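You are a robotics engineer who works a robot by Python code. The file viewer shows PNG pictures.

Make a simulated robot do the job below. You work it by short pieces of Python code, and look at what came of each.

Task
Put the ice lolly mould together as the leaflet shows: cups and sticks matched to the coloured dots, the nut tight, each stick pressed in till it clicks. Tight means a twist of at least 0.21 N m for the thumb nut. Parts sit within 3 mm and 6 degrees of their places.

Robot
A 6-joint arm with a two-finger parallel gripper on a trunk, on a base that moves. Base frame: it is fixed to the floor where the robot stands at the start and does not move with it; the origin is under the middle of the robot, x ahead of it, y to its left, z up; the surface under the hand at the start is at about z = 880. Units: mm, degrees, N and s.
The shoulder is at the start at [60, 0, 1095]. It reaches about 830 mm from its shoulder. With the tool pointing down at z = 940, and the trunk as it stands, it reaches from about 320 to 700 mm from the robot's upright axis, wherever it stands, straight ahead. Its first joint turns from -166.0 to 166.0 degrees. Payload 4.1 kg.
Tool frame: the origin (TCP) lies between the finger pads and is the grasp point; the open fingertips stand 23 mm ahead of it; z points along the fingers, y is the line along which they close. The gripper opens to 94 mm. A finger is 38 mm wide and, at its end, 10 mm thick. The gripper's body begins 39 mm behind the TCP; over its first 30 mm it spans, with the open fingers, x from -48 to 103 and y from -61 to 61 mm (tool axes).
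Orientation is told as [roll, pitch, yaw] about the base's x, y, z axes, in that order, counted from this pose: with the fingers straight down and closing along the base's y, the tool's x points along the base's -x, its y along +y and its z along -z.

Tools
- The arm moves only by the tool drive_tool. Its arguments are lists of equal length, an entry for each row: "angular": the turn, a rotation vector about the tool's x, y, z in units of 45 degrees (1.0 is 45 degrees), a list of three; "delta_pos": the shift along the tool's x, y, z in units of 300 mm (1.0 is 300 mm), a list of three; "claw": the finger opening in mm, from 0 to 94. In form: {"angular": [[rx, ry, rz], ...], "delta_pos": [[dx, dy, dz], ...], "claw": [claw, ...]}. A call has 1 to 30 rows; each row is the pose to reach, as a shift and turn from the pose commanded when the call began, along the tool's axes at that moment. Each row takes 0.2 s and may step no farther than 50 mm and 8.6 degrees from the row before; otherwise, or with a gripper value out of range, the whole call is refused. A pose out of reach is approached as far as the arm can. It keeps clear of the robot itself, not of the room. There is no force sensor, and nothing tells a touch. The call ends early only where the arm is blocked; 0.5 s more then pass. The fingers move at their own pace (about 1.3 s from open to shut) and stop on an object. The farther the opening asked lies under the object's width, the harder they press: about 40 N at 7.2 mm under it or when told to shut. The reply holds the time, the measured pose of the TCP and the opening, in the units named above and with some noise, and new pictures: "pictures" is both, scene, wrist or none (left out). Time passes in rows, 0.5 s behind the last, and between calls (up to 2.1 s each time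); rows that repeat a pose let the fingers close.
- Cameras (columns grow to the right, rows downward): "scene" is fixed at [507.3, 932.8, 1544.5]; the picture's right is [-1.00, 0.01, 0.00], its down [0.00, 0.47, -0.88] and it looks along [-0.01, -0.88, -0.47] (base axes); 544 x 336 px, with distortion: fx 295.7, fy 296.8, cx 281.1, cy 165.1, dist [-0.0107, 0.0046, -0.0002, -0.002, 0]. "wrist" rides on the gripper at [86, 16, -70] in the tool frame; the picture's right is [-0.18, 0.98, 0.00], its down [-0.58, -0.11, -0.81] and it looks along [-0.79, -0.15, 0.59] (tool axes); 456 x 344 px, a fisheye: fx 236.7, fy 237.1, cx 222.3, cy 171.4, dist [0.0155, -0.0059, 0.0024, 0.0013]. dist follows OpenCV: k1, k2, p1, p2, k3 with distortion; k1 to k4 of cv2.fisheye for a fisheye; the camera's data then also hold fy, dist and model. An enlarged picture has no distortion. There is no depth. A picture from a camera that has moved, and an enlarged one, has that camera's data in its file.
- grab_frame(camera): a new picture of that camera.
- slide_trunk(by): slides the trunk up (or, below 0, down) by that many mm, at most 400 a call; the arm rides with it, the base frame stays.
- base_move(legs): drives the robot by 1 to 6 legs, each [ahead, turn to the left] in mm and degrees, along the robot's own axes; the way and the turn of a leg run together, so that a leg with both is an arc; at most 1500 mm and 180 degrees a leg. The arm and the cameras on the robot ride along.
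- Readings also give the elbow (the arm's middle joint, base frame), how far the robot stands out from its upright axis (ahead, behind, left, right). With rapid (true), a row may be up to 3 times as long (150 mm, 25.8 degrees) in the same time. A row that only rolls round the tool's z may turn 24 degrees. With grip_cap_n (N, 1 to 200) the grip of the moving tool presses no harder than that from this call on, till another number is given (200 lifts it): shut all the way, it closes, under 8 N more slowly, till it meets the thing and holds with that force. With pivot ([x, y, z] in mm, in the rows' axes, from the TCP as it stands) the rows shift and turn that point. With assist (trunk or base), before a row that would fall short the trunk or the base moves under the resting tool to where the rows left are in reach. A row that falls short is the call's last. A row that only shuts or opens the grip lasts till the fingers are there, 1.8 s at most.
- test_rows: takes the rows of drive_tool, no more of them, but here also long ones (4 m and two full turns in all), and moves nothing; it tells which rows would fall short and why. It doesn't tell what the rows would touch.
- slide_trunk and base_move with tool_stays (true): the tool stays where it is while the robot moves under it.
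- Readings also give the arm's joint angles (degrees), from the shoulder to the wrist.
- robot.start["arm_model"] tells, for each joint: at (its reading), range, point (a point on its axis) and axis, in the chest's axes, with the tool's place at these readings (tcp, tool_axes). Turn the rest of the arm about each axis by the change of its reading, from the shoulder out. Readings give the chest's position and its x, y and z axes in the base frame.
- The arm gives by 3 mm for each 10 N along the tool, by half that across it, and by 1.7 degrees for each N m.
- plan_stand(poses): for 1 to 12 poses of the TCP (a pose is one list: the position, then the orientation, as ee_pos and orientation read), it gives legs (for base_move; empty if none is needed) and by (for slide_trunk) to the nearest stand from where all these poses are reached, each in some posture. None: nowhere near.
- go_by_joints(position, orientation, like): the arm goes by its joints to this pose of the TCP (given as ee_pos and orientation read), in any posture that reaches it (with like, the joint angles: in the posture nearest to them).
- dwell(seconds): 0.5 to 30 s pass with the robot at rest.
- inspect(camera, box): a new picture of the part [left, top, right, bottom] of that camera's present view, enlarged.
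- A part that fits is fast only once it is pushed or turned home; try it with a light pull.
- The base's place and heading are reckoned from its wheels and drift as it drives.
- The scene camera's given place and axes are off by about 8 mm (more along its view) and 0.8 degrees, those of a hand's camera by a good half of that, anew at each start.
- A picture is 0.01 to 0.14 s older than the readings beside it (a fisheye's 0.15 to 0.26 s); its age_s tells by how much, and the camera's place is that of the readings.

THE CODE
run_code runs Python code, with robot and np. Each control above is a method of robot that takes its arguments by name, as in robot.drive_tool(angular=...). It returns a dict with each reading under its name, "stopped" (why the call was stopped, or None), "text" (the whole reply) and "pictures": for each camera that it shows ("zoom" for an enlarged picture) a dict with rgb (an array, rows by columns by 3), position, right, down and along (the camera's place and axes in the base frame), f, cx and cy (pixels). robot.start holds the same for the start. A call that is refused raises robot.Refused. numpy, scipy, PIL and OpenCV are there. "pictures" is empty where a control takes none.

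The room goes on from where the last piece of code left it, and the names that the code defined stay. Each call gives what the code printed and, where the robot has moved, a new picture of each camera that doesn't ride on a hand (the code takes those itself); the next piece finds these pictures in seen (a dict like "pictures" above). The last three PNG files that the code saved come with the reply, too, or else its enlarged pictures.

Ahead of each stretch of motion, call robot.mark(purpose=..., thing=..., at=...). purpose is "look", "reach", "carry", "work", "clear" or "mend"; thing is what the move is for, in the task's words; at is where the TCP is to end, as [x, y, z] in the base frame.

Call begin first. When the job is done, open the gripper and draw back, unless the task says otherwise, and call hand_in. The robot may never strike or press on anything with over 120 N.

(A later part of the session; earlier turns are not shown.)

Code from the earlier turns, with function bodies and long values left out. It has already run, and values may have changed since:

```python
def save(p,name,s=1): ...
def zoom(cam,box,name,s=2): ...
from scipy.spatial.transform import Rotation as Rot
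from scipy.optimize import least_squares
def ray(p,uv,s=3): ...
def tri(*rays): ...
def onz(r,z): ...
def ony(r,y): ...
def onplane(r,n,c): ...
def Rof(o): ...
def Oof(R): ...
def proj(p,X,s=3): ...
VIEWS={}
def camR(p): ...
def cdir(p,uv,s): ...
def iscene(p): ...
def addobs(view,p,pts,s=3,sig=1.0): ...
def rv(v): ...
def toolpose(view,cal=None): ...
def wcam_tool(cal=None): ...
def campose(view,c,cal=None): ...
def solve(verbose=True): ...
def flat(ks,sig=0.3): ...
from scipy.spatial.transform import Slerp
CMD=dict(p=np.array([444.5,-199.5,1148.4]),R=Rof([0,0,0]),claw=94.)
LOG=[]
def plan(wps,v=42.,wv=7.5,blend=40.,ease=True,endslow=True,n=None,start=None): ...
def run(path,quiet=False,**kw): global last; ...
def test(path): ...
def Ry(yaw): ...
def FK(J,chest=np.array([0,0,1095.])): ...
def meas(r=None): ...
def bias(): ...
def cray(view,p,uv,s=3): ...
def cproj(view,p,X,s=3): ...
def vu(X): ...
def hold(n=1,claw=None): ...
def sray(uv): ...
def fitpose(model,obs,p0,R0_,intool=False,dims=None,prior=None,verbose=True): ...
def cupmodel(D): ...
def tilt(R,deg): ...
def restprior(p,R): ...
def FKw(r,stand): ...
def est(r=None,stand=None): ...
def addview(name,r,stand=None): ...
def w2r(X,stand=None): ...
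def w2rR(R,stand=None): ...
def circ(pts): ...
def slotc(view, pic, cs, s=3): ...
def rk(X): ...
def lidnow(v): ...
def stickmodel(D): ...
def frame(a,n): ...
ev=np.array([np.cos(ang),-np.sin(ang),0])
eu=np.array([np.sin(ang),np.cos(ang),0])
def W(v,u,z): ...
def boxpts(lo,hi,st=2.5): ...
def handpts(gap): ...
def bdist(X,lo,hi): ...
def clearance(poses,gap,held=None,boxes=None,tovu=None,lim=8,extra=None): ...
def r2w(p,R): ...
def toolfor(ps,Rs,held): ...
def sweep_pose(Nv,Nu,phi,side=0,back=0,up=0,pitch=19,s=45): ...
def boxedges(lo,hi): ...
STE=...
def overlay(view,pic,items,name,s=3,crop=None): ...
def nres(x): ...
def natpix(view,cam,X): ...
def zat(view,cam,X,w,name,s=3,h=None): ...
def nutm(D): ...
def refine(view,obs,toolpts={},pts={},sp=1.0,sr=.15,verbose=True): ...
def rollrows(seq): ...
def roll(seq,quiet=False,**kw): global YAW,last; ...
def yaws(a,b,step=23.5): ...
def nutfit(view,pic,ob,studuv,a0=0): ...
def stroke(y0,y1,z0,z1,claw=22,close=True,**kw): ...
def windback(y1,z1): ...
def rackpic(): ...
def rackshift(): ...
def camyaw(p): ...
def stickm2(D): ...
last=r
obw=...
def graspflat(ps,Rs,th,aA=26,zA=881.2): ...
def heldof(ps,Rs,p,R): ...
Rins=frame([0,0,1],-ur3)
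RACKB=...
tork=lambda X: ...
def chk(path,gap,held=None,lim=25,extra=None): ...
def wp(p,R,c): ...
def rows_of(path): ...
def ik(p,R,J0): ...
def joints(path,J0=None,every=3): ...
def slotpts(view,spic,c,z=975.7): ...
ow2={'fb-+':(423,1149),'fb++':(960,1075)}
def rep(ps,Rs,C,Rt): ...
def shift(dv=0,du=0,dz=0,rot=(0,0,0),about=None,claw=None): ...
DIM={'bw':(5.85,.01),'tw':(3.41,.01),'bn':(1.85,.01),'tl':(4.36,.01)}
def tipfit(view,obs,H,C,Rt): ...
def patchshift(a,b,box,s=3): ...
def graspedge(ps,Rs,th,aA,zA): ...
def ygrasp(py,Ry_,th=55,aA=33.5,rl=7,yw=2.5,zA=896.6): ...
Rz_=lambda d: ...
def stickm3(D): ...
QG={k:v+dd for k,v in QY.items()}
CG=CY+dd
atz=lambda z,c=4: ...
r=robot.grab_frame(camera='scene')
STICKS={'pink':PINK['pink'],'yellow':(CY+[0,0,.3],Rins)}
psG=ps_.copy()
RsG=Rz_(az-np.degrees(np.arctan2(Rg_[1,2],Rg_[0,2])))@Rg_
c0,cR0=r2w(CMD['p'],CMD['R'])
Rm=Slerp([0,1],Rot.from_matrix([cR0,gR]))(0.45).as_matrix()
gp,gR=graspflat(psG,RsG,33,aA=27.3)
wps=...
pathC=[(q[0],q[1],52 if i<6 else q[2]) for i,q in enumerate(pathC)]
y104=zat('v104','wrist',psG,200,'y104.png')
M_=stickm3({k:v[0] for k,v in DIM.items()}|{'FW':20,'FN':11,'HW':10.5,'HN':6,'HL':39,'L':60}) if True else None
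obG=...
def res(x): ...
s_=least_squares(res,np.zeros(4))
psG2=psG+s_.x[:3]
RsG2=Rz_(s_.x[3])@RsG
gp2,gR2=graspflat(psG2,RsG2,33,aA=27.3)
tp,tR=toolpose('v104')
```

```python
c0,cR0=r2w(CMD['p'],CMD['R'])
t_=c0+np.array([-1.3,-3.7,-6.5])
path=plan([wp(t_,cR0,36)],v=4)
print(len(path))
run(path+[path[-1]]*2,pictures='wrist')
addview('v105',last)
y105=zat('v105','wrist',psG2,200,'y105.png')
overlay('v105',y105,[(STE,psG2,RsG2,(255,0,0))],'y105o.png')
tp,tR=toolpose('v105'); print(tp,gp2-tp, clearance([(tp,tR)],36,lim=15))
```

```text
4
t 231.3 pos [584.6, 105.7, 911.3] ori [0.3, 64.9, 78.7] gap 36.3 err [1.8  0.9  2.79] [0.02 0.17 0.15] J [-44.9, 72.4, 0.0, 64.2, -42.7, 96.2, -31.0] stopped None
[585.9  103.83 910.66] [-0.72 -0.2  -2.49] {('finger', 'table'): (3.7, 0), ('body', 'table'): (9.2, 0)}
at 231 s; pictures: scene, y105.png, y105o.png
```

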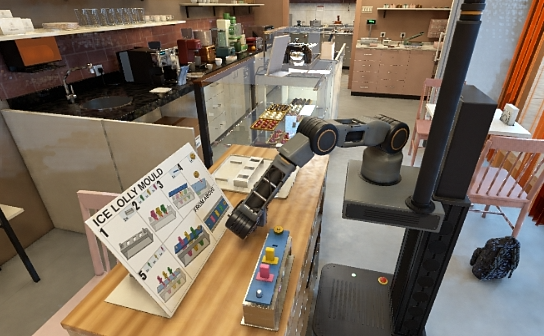

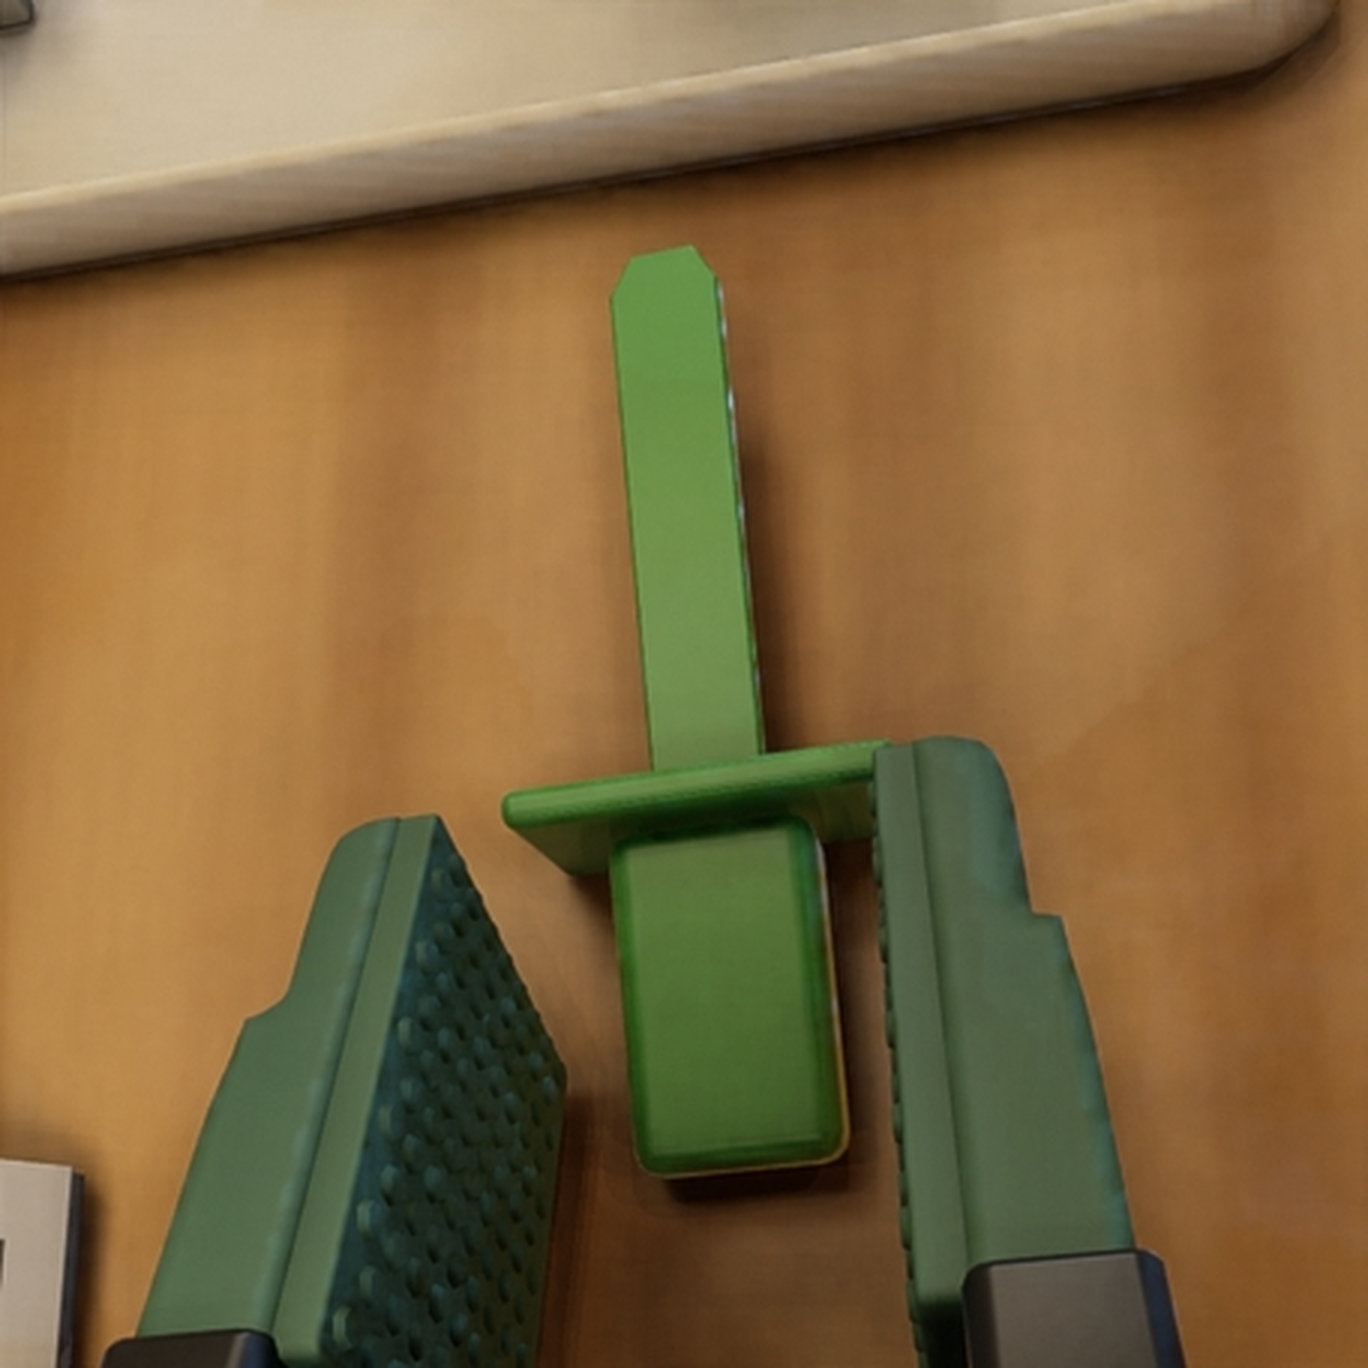

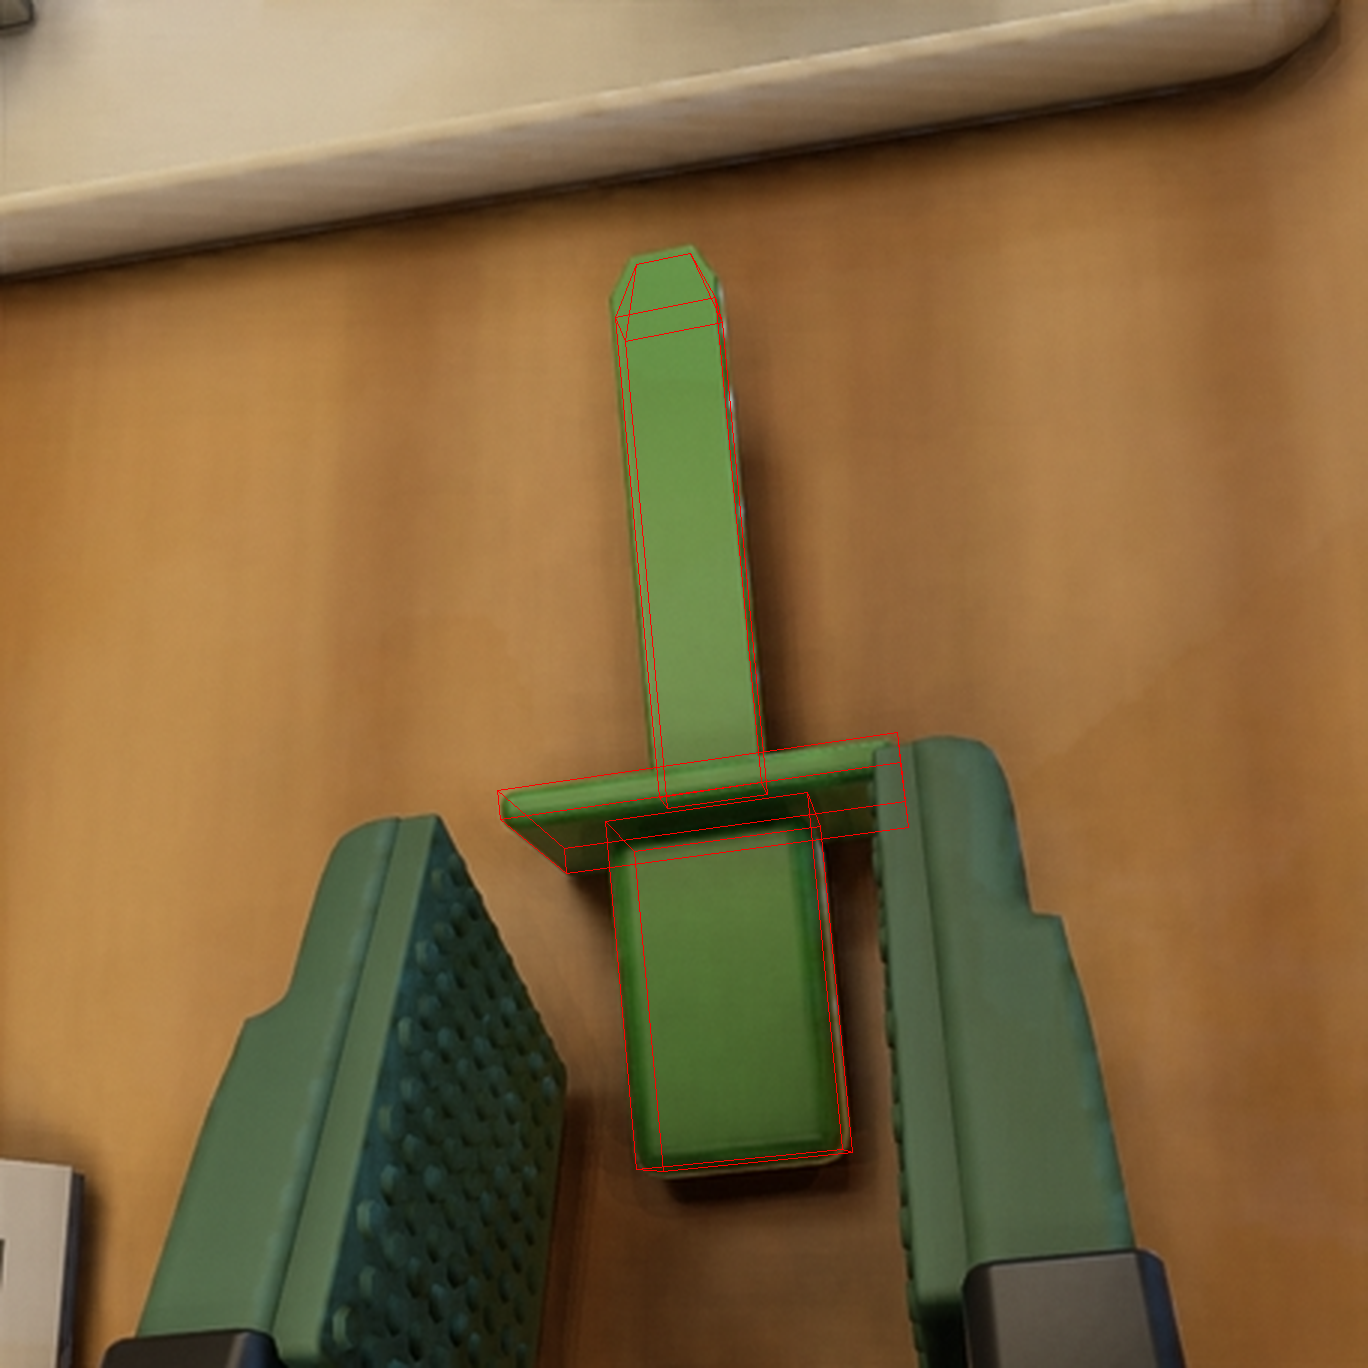

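```python
for L in LOG:
    try:
        if abs(Oof(L[1])[1]-65)<3 or abs(Oof(L[2])[1]-65)<3: print(L)
    except Exception as e:
        pass
print(LOG[-1])
for v in ['v58','v59','v60','v61','v104','v105']:
    if v in VIEWS:
        a_,b_=toolpose(v); print(v,a_,Oof(b_))
obG5={'T++':(693,245),'T-+':(631,258),'S++':(716,276),'S-+':(610,298),'f-+':(514,808),'h-+':(652,1160),'h++':(828,1138)}
def res(x):
    R_=Rz_(x[3])@RsG; p_=psG+x[:3]
    r_=[(np.array(cproj('v105',y105,p_+R_@M_[k]))-uv)/3 for k,uv in obG5.items()]
    return np.r_[np.concatenate(r_),x[2]/5]
s_=least_squares(res,np.zeros(4)); print(s_.x,np.round(res(s_.x),1))
def res(x):
    R_=Rz_(x[3])@RsG; p_=psG+x[:3]
    r_=[(np.array(cproj('v104',y104,p_+R_@M_[k]))-uv)/3 for k,uv in obG.items() if k!='f++']
    return np.r_[np.concatenate(r_),x[2]/5]
s_=least_squares(res,np.zeros(4)); print(s_.x,np.round(res(s_.x),1))
```

```text
(231.3, array([582.8 , 104.8 , 908.51]), array([[-0.09, -0.98, -0.18],
       [-0.42,  0.2 , -0.89],
       [ 0.91, -0.  , -0.42]]), array([1.8 , 0.9 , 2.79]), array([0.02, 0.17, 0.15]), {'stopped': None, 'text': "time: 231.3\nee_pos: [584.6, 105.7, 911.3]\norientation: [0.3, 64.9, 78.7]\nfinger_gap: 36.3\njoint angles: [-44.9, 72.4, 0.0, 64.2, -42.7, 96.2, -31.0]\nelbow: [395.2, 133.4, 1204.7]\njoints allow a turn about the tool's z of: [200.0, -140.0]\ntrunk travel left (down, up): [-575.0, 15.0]\nrobot x, y, heading: [72.0, -10.7, -14.8]\nstands out: [516.0, 263.0, 455.0, 268.0]\nchest position: [70.9, -7.9, 1144.6]\nchest axes: [[0.9679, -0.2515, 0.0], [0.2515, 0.9679, -0.0002], [0.0, 0.0002, 1.0]]", 'time': 231.3, 'ee_pos': [584.6, 105.7, 911.3], 'orientation': [0.3, 64.9, 78.7], 'finger_gap': 36.3, 'joint angles': [-44.9, 72.4, 0.0, 64.2, -42.7, 96.2, -31.0], 'elbow': [395.2, 133.4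, 1204.7], "joints allow a turn about the tool's z of": [200.0, -140.0], 'trunk travel left (down, up)': [-575.0, 15.0], 'robot x, y, heading': [72.0, -10.7, -14.8], 'stands out': [516.0, 263.0, 455.0, 268.0], 'chest position': [70.9, -7.9, 1144.6], 'chest axes': [[0.9679, -0.2515, 0.0], [0.2515, 0.9679, -0.0002], [0.0, 0.0002, 1.0]], 'pictures': {'wrist': {'position': array([ 574. ,  135.5, 1017.7]), 'right': array([-0.95,  0.27, -0.17]), 'down': array([ 0.3 ,  0.93, -0.19]), 'along': array([ 0.1 , -0.23, -0.97]), 'f': 236.7, 'cx': 222.3, 'cy': 171.4, 'fy': 237.1, 'dist': array([ 0.02, -0.01,  0.  ,  0.  ]), 'model': 'fisheye', 'age_s': 0.224, 'rgb': array([[[1, 0, 0],
        [0, 1, 1],
        [0, 0, 0],
        ...,
        [0, 0, 1],
        [0, 0, 0],
        [1, 1, 0]],

       [[0, 0, 0],
        [0, 0, 0],
        [0, 0, 0],
        ...,
        [0, 0, 0],
        [0, 0, 0],
        [0, 0, 0]],

       [[0, 1, 0],
        [0, 0, 0],
        [0, 0, 0],
        ...,
        [1, 1, 1],
        [0, 0, 0],
        [0, 0, 0]],

       ...,

       [[1, 1, 0],
        [1, 1, 1],
        [0, 0, 1],
        ...,
        [0, 0, 0],
        [1, 1, 0],
        [2, 2, 0]],

       [[0, 0, 0],
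        [0, 0, 0],
        [0, 0, 1],
        ...,
        [0, 1, 0],
        [0, 1, 0],
        [0, 0, 0]],

       [[0, 0, 0],
        [0, 0, 1],
        [0, 0, 1],
        ...,
        [0, 1, 0],
        [0, 1, 0],
        [1, 0, 0]]], shape=(344, 456, 3), dtype=uint8)}}})
v58 [588.49 121.38 929.34] [ 0.78 64.6  79.01]
v104 [586.97 107.39 915.17] [ 0.2  64.94 78.36]
v105 [585.9  103.83 910.66] [ 0.18 64.93 78.38]
[-0.01 -0.99  1.2  -0.03] [-0.2  0.5  0.   0.4  0.3 -0.5  0.1 -0.7 -0.8  0.6  0.9 -1.  -0.3  0.5  0.2]
[-0.15 -1.45  0.9   0.03] [-0.3  0.4  0.3  0.1 -0.1 -0.3  0.1 -0.4 -0.6  0.1  1.  -0.7 -0.5  0.7  0.2]
at 231 s; pictures: none, as the robot has not moved
```

```python
for L in LOG:
    if abs(Oof(L[2])[1]-65)<4: print(L[0],np.round(L[1],1),np.round(Oof(L[2]),1),'err',L[3],L[4],L[5]['finger_gap'],L[5]['joint angles'])
print(np.array(FKw(last)[0]) if callable(FKw) else '')
r=robot.grab_frame(camera='wrist'); save(r['pictures']['wrist'],'wr.png',2)
s105=zat('v105','scene',psG+80*eu+[0,0,10],90,'s105.png')
```

```text
173.2 [586.5 121.7 929.7] [ 0.1 64.8 78.5] err [0.89 0.5  0.69] [ 0.12  0.2  -0.18] 38.3 [-46.2, 71.3, 0.0, 62.0, -41.7, 99.2, -32.6]
174.3 [582.5 102.6 907.6] [ 0.1 64.8 78.5] err [1.41 0.43 0.11] [ 0.2  0.1 -0.2] 38.3 [-44.6, 72.3, 0.0, 64.6, -42.6, 95.8, -30.9]
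175.7 [582.5 102.6 907.6] [ 0.1 64.8 78.5] err [1.51 0.63 0.01] [ 0.01  0.14 -0.  ] 21.0 [-44.6, 72.4, 0.0, 64.5, -42.6, 95.8, -30.9]
230.0 [584.1 108.5 915. ] [-0.1 64.9 78.2] err [ 1.91  0.1  -0.11] [-0.07  0.19  0.05] 42.2 [-45.2, 72.1, 0.0, 63.7, -42.5, 96.9, -31.4]
231.3 [582.8 104.8 908.5] [-0.1 64.9 78.2] err [1.8  0.9  2.79] [0.02 0.17 0.15] 36.3 [-44.9, 72.4, 0.0, 64.2, -42.7, 96.2, -31.0]
Traceback (most recent call last):
  File "code163", line 3, in <module>
    print(np.array(FKw(last)[0]) if callable(FKw) else '')
                   ~~~^^^^^^
TypeError: FKw() missing 1 required positional argument: 'stand'
at 231 s; pictures: none, as the robot has not moved
```

```python
c0,cR0=r2w(CMD['p'],CMD['R'])
q=wp(c0+[0,0,-1.4],cR0,30)
run([q,q,(q[0],q[1],13)],pictures='wrist',grip_cap_n=40)
addview('v106',last)
y106=zat('v106','wrist',psG2,200,'y106.png')
overlay('v106',y106,[(STE,psG2,RsG2,(255,0,0))],'y106o.png')
tp,tR=toolpose('v106'); print(tp,gp2-tp, clearance([(tp,tR)],21,lim=15))
```

```text
t 232.2 pos [584.3, 104.7, 908.9] ori [0.2, 64.8, 78.6] gap 20.8 err [ 1.5  -0.1   1.79] [0.11 0.11 0.14] J [-44.9, 72.4, 0.0, 64.4, -42.7, 96.0, -30.9] stopped None
[585.46 103.21 909.09] [-0.28  0.42 -0.93] {('finger', 'table'): (2.1, 0), ('body', 'table'): (7.7, 0)}
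at 232 s; pictures: scene, y106.png, y106o.png
```

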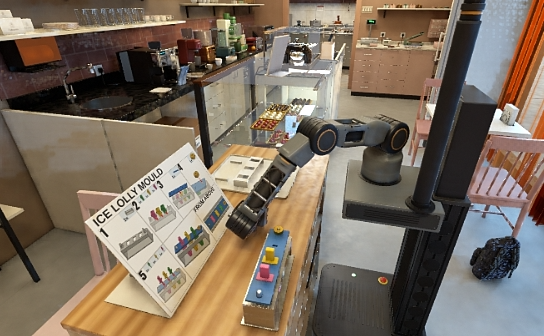

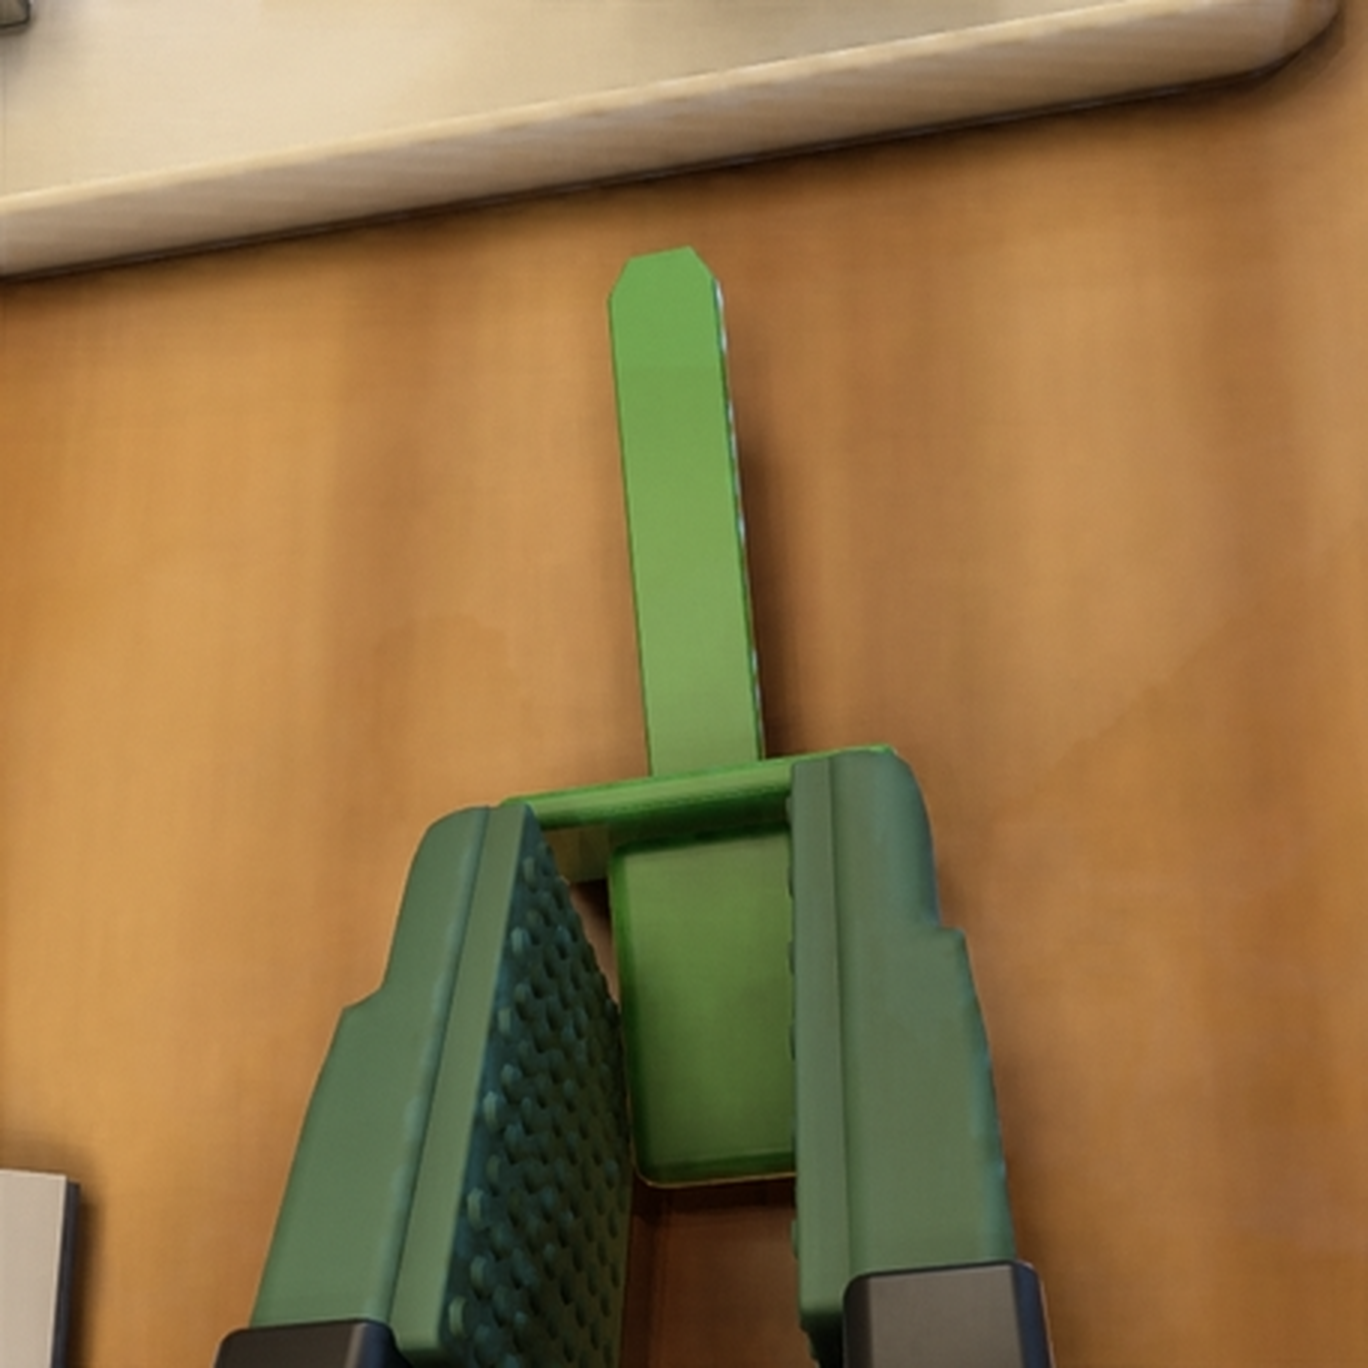

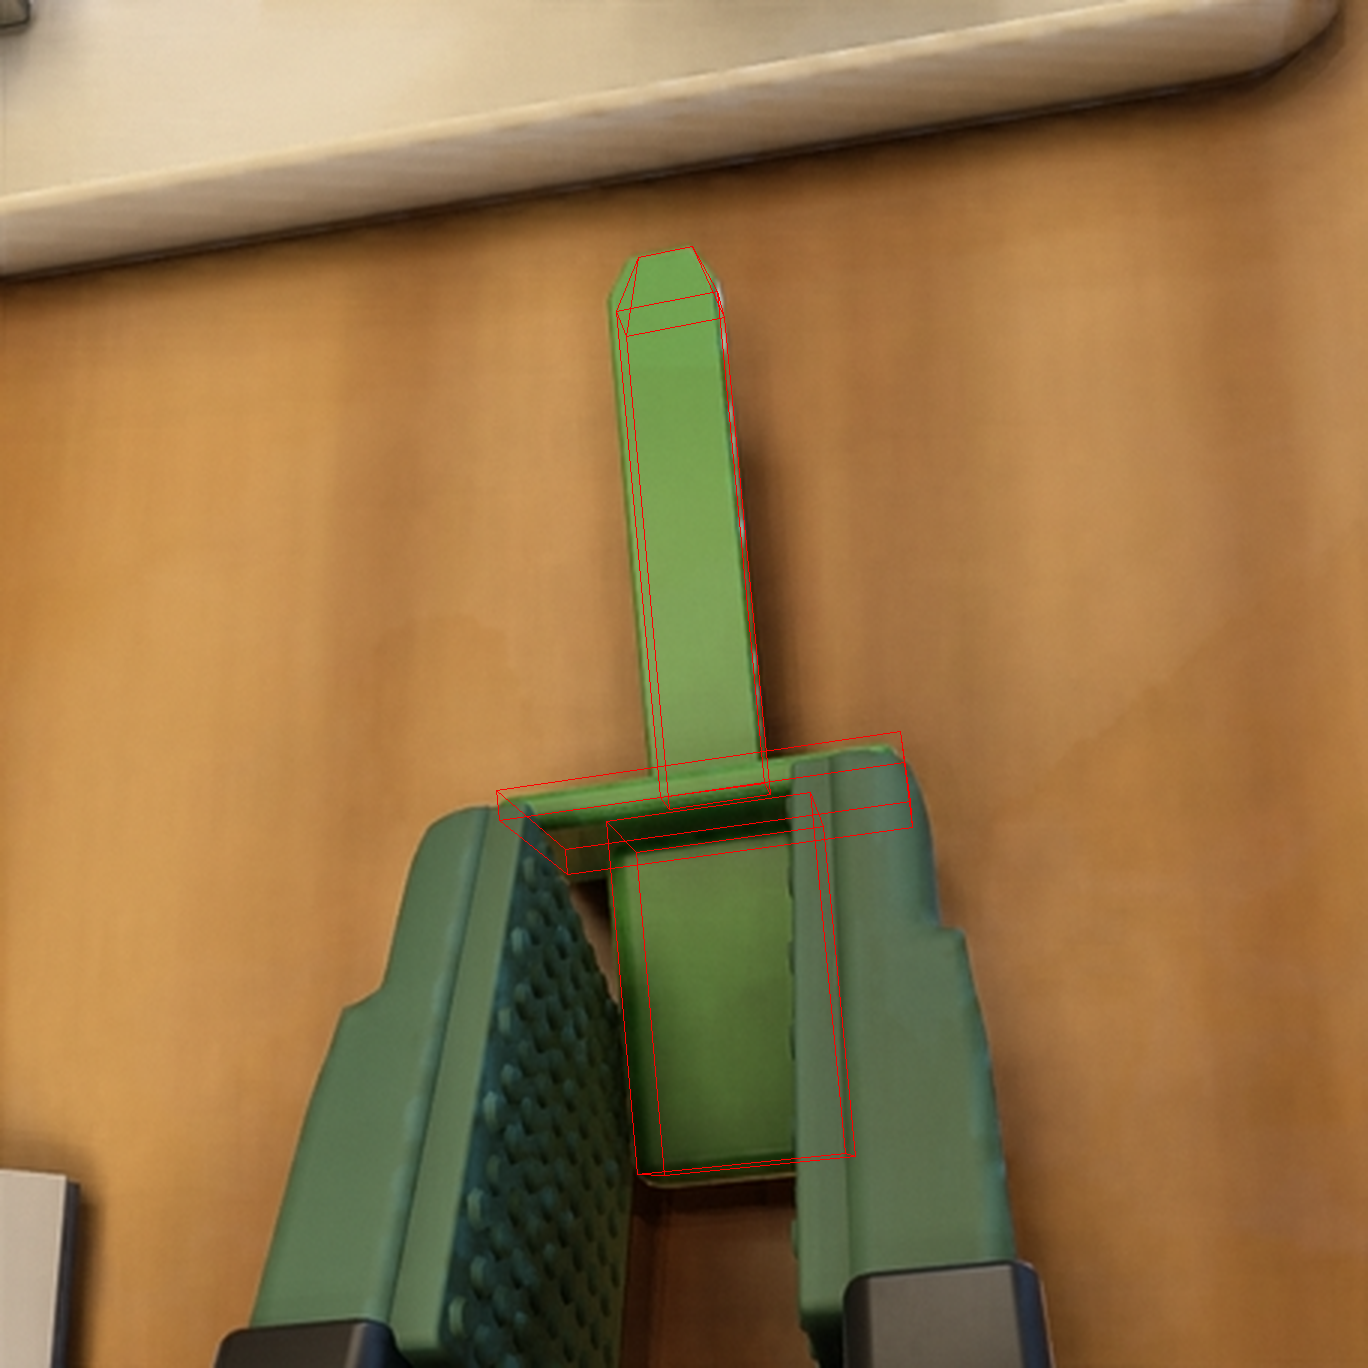

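```python
obG6={'T++':(691,246),'T-+':(629,259),'S++':(714,277),'S-+':(608,299),'f-+':(512,816),'h-+':(651,1168)}
def res(x):
    R_=Rz_(x[3])@RsG; p_=psG+x[:3]
    r_=[(np.array(cproj('v106',y106,p_+R_@M_[k]))-uv)/3 for k,uv in obG6.items()]
    return np.r_[np.concatenate(r_),(x[2]-0.8)/1]
s_=least_squares(res,np.zeros(4)); print(s_.x,np.round(res(s_.x),1))
tp,tR=toolpose('v106')
HG=heldof(psG+s_.x[:3],Rz_(s_.x[3])@RsG,tp,tR); print(HG)
hv,hR=toolfor(CG+[0,0,69],Rins,HG); print(hv,Oof(hR))
ip,iR=toolfor(CG+[0,0,0.3],Rins,HG)
print('seated',clearance([(ip,iR)],21,boxes=RACKB,tovu=tork,lim=30,extra=STICKS))
c0,cR0=r2w(CMD['p'],CMD['R'])
wps=[wp(c0+[0,0,45],tilt(Ry(78.2),58),13),
     wp(np.array([570,165,1035.]),tilt(Ry(78.2),24),13),
     wp(np.array([538,268,1108.]),tilt(Ry(78.2),-18),13),
     wp(hv+[1,-2,22],hR,13),
     wp(hv,hR,13)]
pathD=plan(wps,v=42,wv=7.8,blend=25)
print(len(pathD))
for q in pathD:
    a_,b_=r2w(q[0],q[1]); tip_=a_+b_@(HG[0]+HG[1]@np.array([0,0,-60.]))
    print(np.round(a_,0),np.round(Oof(q[1]),0),'tip',np.round(tork(tip_[None])[0] if True else 0,0))
chk(pathD,21,held=HG,extra=STICKS); joints(pathD); print(test(pathD))
```

```text
[ 0.49 -0.67  0.82  0.04] [-0.   0.5  0.   0.5  0.5 -0.4  0.1 -0.5 -1.2  0.3  0.7 -0.4  0. ]
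(array([ 0.4 ,  0.14, 41.18]), array([[-0.  ,  0.84, -0.54],
       [ 1.  ,  0.  , -0.  ],
       [-0.  , -0.54, -0.84]]))
[ 515.41  319.97 1079.44] [ -0.21 -33.02  78.4 ]
seated {('finger', 'lid'): (5.0, 0), ('finger', 'nut'): (2.0, 0), ('finger', 'stud'): (10.5, 0), ('finger', 'rack'): (23.5, 0)}
15
[584. 103. 928.] [-0. 62. 78.] tip [ 110. -371.  914.]
[583. 108. 957.] [-0. 56. 78.] tip [ 109. -365.  933.]
[580. 121. 976.] [-0. 48. 78.] tip [ 103. -348.  940.]
[577. 135. 995.] [-0. 40. 78.] tip [  97. -330.  947.]
[ 574.  149. 1014.] [ 0. 33. 78.] tip [  91. -309.  955.]
[ 570.  164. 1032.] [ 0. 25. 78.] tip [  84. -287.  963.]
[ 565.  181. 1047.] [ 0. 17. 78.] tip [  75. -261.  969.]
[ 559.  200. 1060.] [ 0. 10. 78.] tip [  66. -233.  975.]
[ 553.  219. 1073.] [ 0.  2. 78.] tip [  56. -204.  983.]
[ 547.  238. 1087.] [ 0. -6. 78.] tip [  47. -174.  993.]
[ 541.  257. 1100.] [ -0. -14.  78.] tip [  37. -144. 1004.]
[ 533.  279. 1106.] [ -0. -21.  78.] tip [  25. -111. 1009.]
[ 522.  305. 1103.] [ -0. -29.  79.] tip [   9.  -75. 1007.]
[ 516.  319. 1094.] [ -0. -33.  79.] tip [ -0. -56. 999.]
[ 515.  320. 1079.] [ -0. -33.  79.] tip [ -1. -55. 985.]
 rack {('blade', 'nut'): (19.2, 11), ('blade', 'stud'): (23.3, 11), ('blade', 'lid'): (8.7, 14)}
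 tray {('finger', 'table'): (20.3, 0), ('flange', 'table'): (17.5, 0), ('handle', 'table'): (19.5, 0)}
[[-45.  55.  77. -34.  85. -34.   0.   6.]
 [-44.  41.  85. -19.  73. -40.   0.   5.]
 [-45.  30.  92.  -2.  59. -47.   0.   6.]
 [-46.  23.  99.  22.  45. -60.   0.   9.]
 [-49.  24. 105.  44.  33. -78.   0.   2.]]
max step 11.5 max err 0.0
every row is in reach
at 232 s; pictures: scene
```

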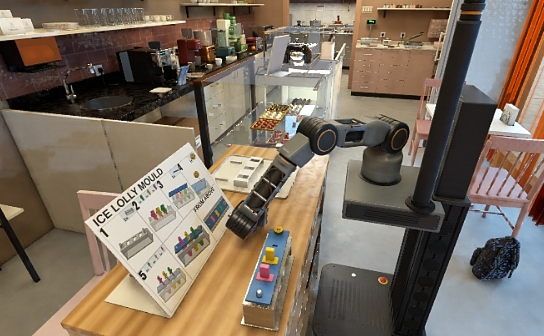

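```python
robot.mark(purpose='carry',thing='green stick',at=[float(x) for x in w2r(ip)])
run(pathD+[pathD[-1]]*2,pictures='wrist')
addview('v107',last)
tp,tR=toolpose('v107')
ps_,Rs_=tp+tR@HG[0],tR@HG[1]
rep(ps_,Rs_,CG,Rins)
y107=zat('v107','wrist',CG+[0,0,28],150,'y107.png')
s107=zat('v107','scene',CG+[0,0,35],90,'s107.png')
s107b=zat('v107','scene',CG+[0,0,35],50,'s107b.png',h=56) if False else None
overlay('v107',y107,[(STE,ps_,Rs_,(255,0,0))],'y107o.png')
for k,X in QG.items(): print(k,np.round(cproj('v107',y107,X)),np.round(cproj('v107',s107,X)))
```

```text
t 235.9 pos [515.5, 320.5, 1080.8] ori [-0.1, -32.8, 78.9] gap 21.3 err [ 2.46 -0.57  1.36] [-0.2   0.13  0.33] J [-48.7, 24.1, 0.0, 105.1, 43.2, 33.8, -77.6] stopped None
tip [ 1.75 -0.96 10.93] flange [ 1.85 -0.8  70.93] rot about v,u,z [-0.15  0.1   0.27]
+- [596. 264.] [790. 679.]
-- [764. 227.] [884. 692.]
-+ [777. 289.] [875. 722.]
++ [615. 321.] [781. 708.]
at 236 s; pictures: scene, y107.png, s107.png, y107o.png
```

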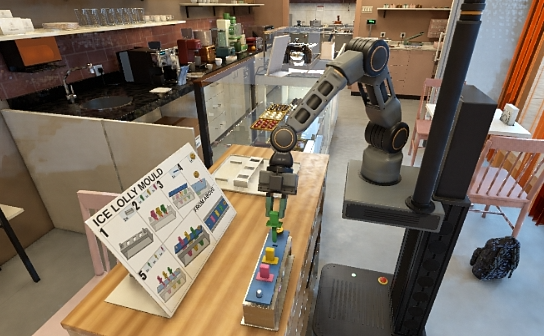

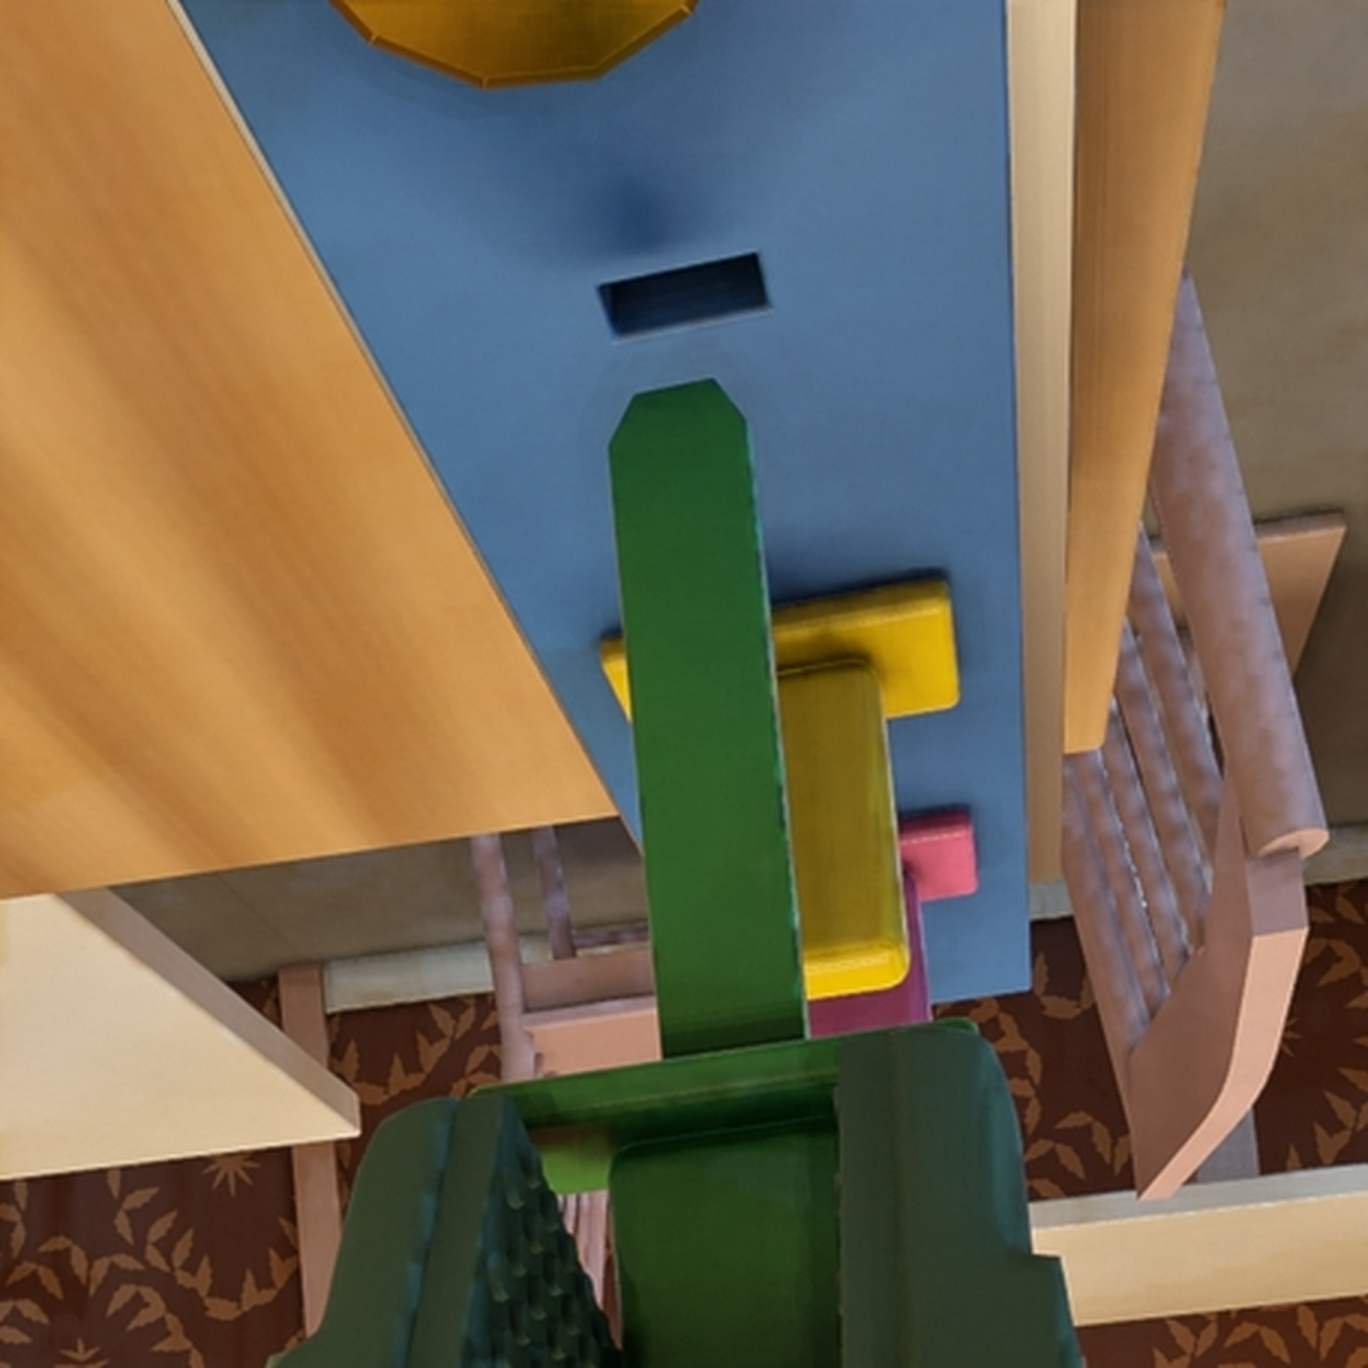

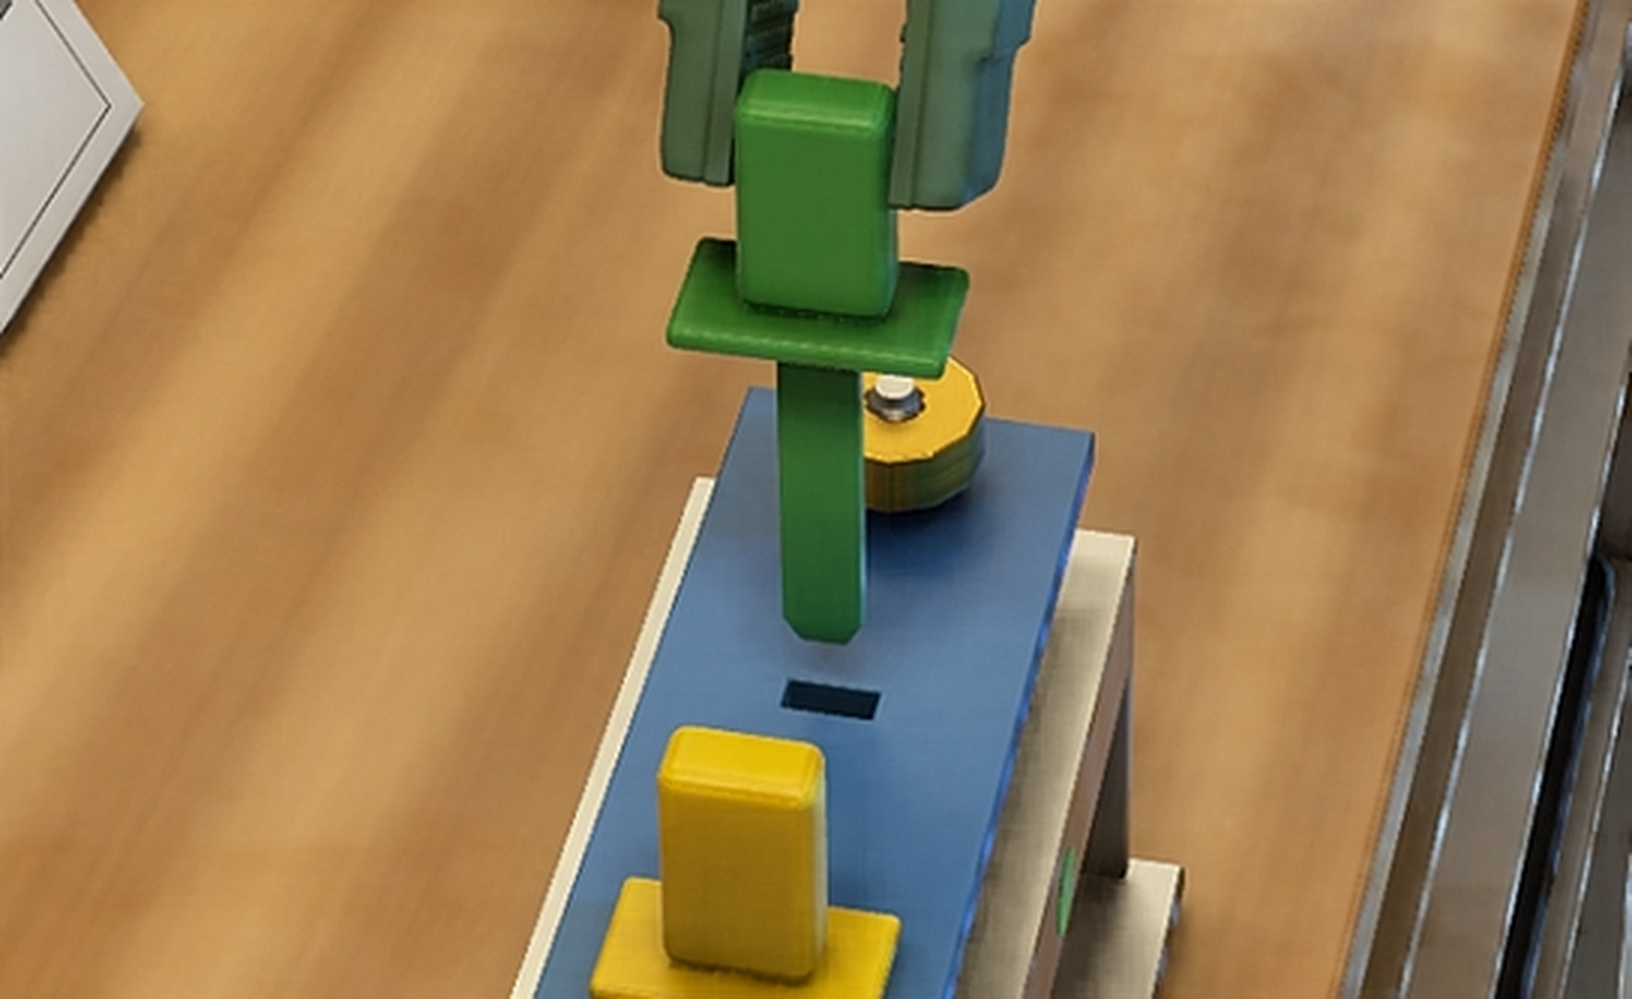

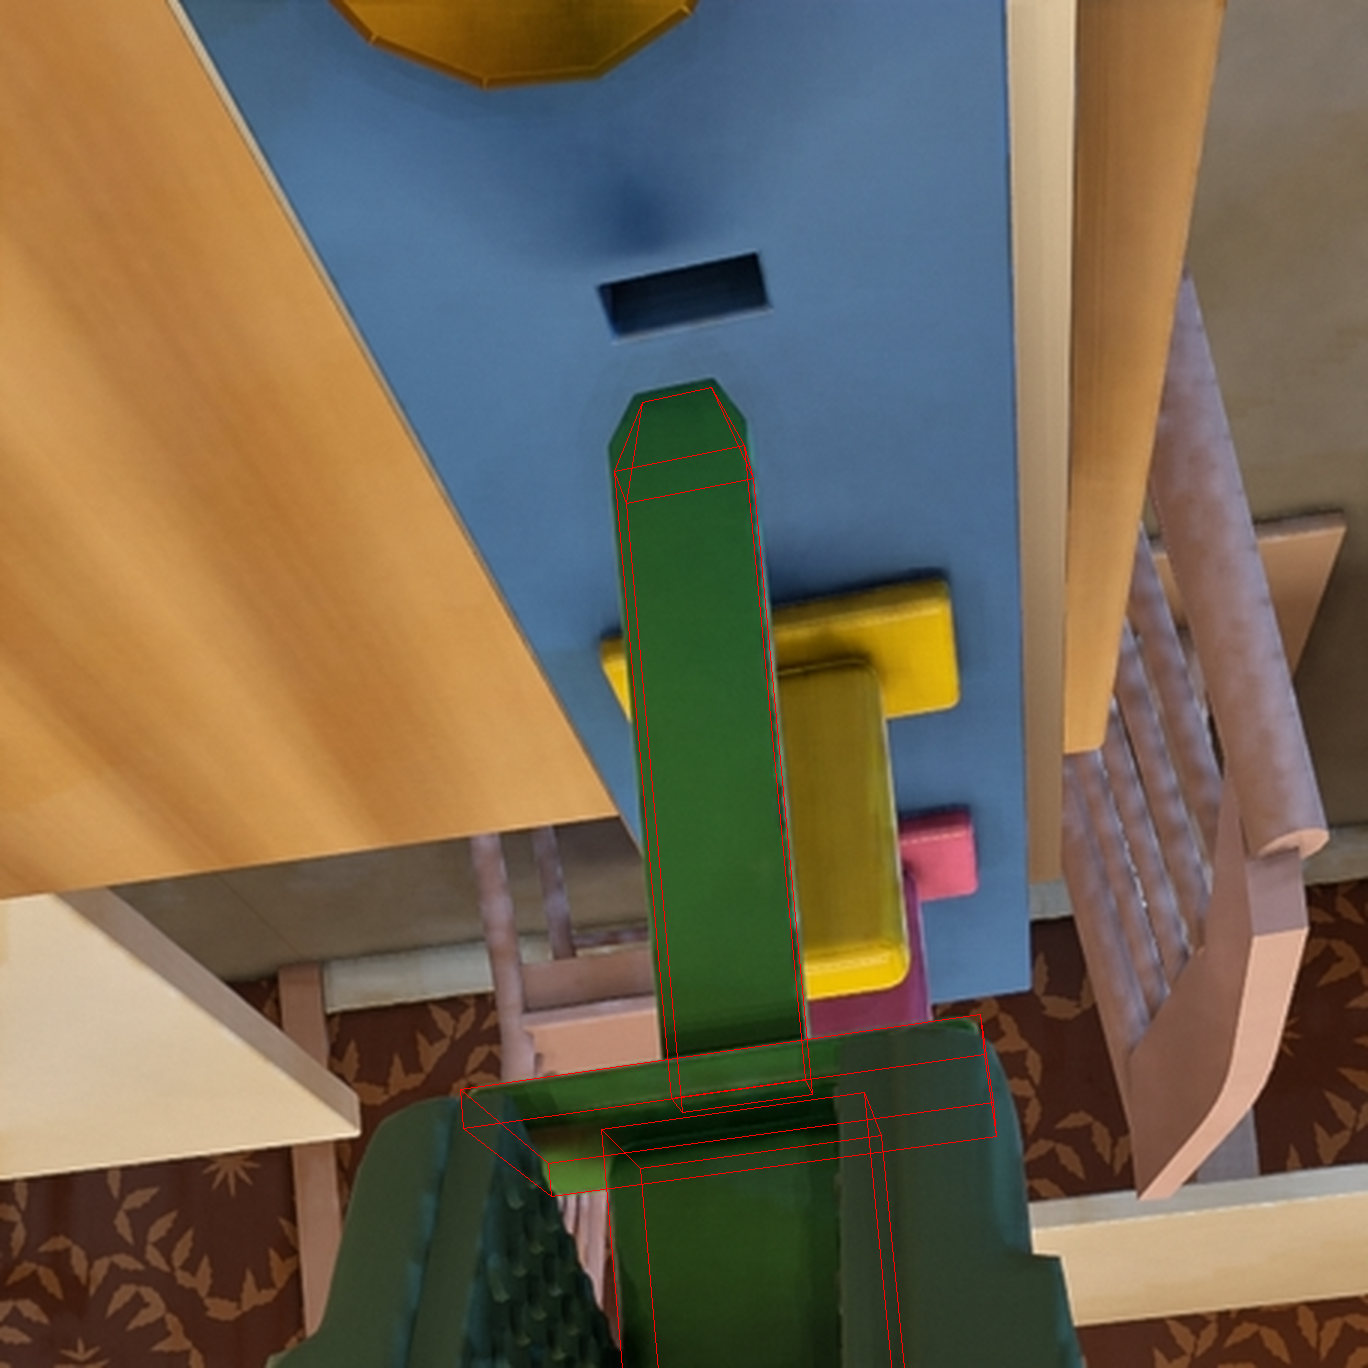

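```python
def jointfit(view,H,wpic,wslot,wst,spic,sslot,sst,sh=1.5,sin_=0.7,verbose=True):
    tp,tR=toolpose(view)
    # scene: rack offset from slot corners ; wrist: camera offset from slot corners
    def res(x):
        dh=x[:3]; dr=x[3:6]; dp=x[6:9]; dq=x[9:12]; dk=np.r_[x[12:14],0]
        Rh=rv(np.radians(dr))@tR; ph=tp+dh
        ps=ph+Rh@(H[0]+dp); Rs=Rh@rv(np.radians(dq))@H[1]
        back=lambda X: tp+tR@(Rh.T@(X-ph))
        r_=[]
        for k,uv in wslot.items(): r_.append((np.array(cproj(view,wpic,back(QG[k]+dk)))-uv)/3)
        for k,uv in wst.items(): r_.append((np.array(cproj(view,wpic,back(ps+Rs@M_[k])))-uv)/3)
        for k,uv in sslot.items(): r_.append((np.array(cproj(view,spic,QG[k]+dk))-uv)/2)
        for k,uv in sst.items(): r_.append((np.array(cproj(view,spic,ps+Rs@M_[k]))-uv)/2.5)
        res.out=(ps,Rs,ph,Rh,dk)
        return np.r_[np.concatenate(r_),dh/sh,dr/0.3,dp/sin_,dq/0.7,dk[:2]/0.5]
    s_=least_squares(res,np.zeros(14)); r_=res(s_.x)
    ps,Rs,ph,Rh,dk=res.out
    if verbose: print(np.round(s_.x,2)); print(np.round(r_,1))
    rep(ps,Rs,CG+dk,Rins)
    return ps,Rs,ph,Rh,dk
o=jointfit('v107',HG,y107,{'+-':(597,288),'--':(759,251),'-+':(771,310),'++':(615,341)},
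  {'T++':(714,378),'T-+':(636,395),'S++':(744,421),'S-+':(610,445)},
  s107,{'+-':(790,680),'--':(881,691),'-+':(874,720),'++':(781,708)},
  {'T+-':(848,643),'T--':(801,638),'S+-':(862,628),'S--':(783,620),'f--':(676,339),'f+-':(933,367),'fh-+':(704,243),'fh++':(963,274)})
HG2=heldof(o[0],o[1],o[2],o[3]); print(HG2)
```

```text
[-0.6  -1.53 -0.55  0.06  0.1   0.02  0.15 -0.3   0.09 -0.29 -0.47  0.03  0.14 -0.01]
[-0.7 -0.4  0.6 -0.1  0.7  0.1 -0.5  0.4  0.2  1.  -0.2  0.7  0.6 -1.4 -0.6 -0.3 -0.4 -0.8  1.   0.3 -0.1  0.9 -0.7 -0.2 -0.3  0.4  0.5  0.  -0.1
 -0.   0.4 -0.8 -1.4 -0.3  1.1  1.1 -0.6 -0.1  0.7 -0.3 -0.4 -1.  -0.4  0.2  0.3  0.1  0.2 -0.4  0.1 -0.4 -0.7  0.   0.3 -0. ]
tip [ 1.17 -2.12 10.24] flange [ 1.66 -2.49 70.24] rot about v,u,z [0.35 0.46 0.42]
(array([ 0.55, -0.16, 41.27]), array([[-0.  ,  0.84, -0.54],
       [ 1.  , -0.  , -0.01],
       [-0.01, -0.54, -0.84]]))
at 236 s; pictures: none, as the robot has not moved
```

```python
tipw=o[0]+o[1]@np.array([0,0,-60.])
q=shift(dv=-1.2,du=2.0,dz=-7.2,rot=(-0.3,-0.4,-0.4),about=tipw)
path=plan([q],v=5); print(len(path))
run(path+[path[-1]]*2,pictures='wrist')
addview('v108',last)
tp,tR=toolpose('v108')
ps_,Rs_=tp+tR@HG2[0],tR@HG2[1]
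rep(ps_,Rs_,CG,Rins)
y108=zat('v108','wrist',CG+[0,0,24],150,'y108.png')
s108=zat('v108','scene',CG+[0,0,35],90,'s108.png')
for k,X in QG.items(): print(k,np.round(cproj('v108',y108,X)),np.round(cproj('v108',s108,X)))
```

```text
2
t 236.8 pos [513.9, 323.4, 1073.2] ori [-0.7, -33.0, 78.5] gap 21.3 err [ 2.31 -0.52  0.86] [ 0.27 -0.07  0.  ] J [-49.3, 24.7, 0.0, 105.7, 44.3, 31.9, -78.3] stopped None
tip [0.82 2.36 3.37] flange [ 0.66  1.87 63.37] rot about v,u,z [ 0.47 -0.14 -0.2 ]
+- [602. 327.] [790. 679.]
-- [773. 291.] [884. 692.]
-+ [787. 351.] [875. 722.]
++ [623. 383.] [781. 708.]
at 237 s; pictures: scene, y108.png, s108.png
```

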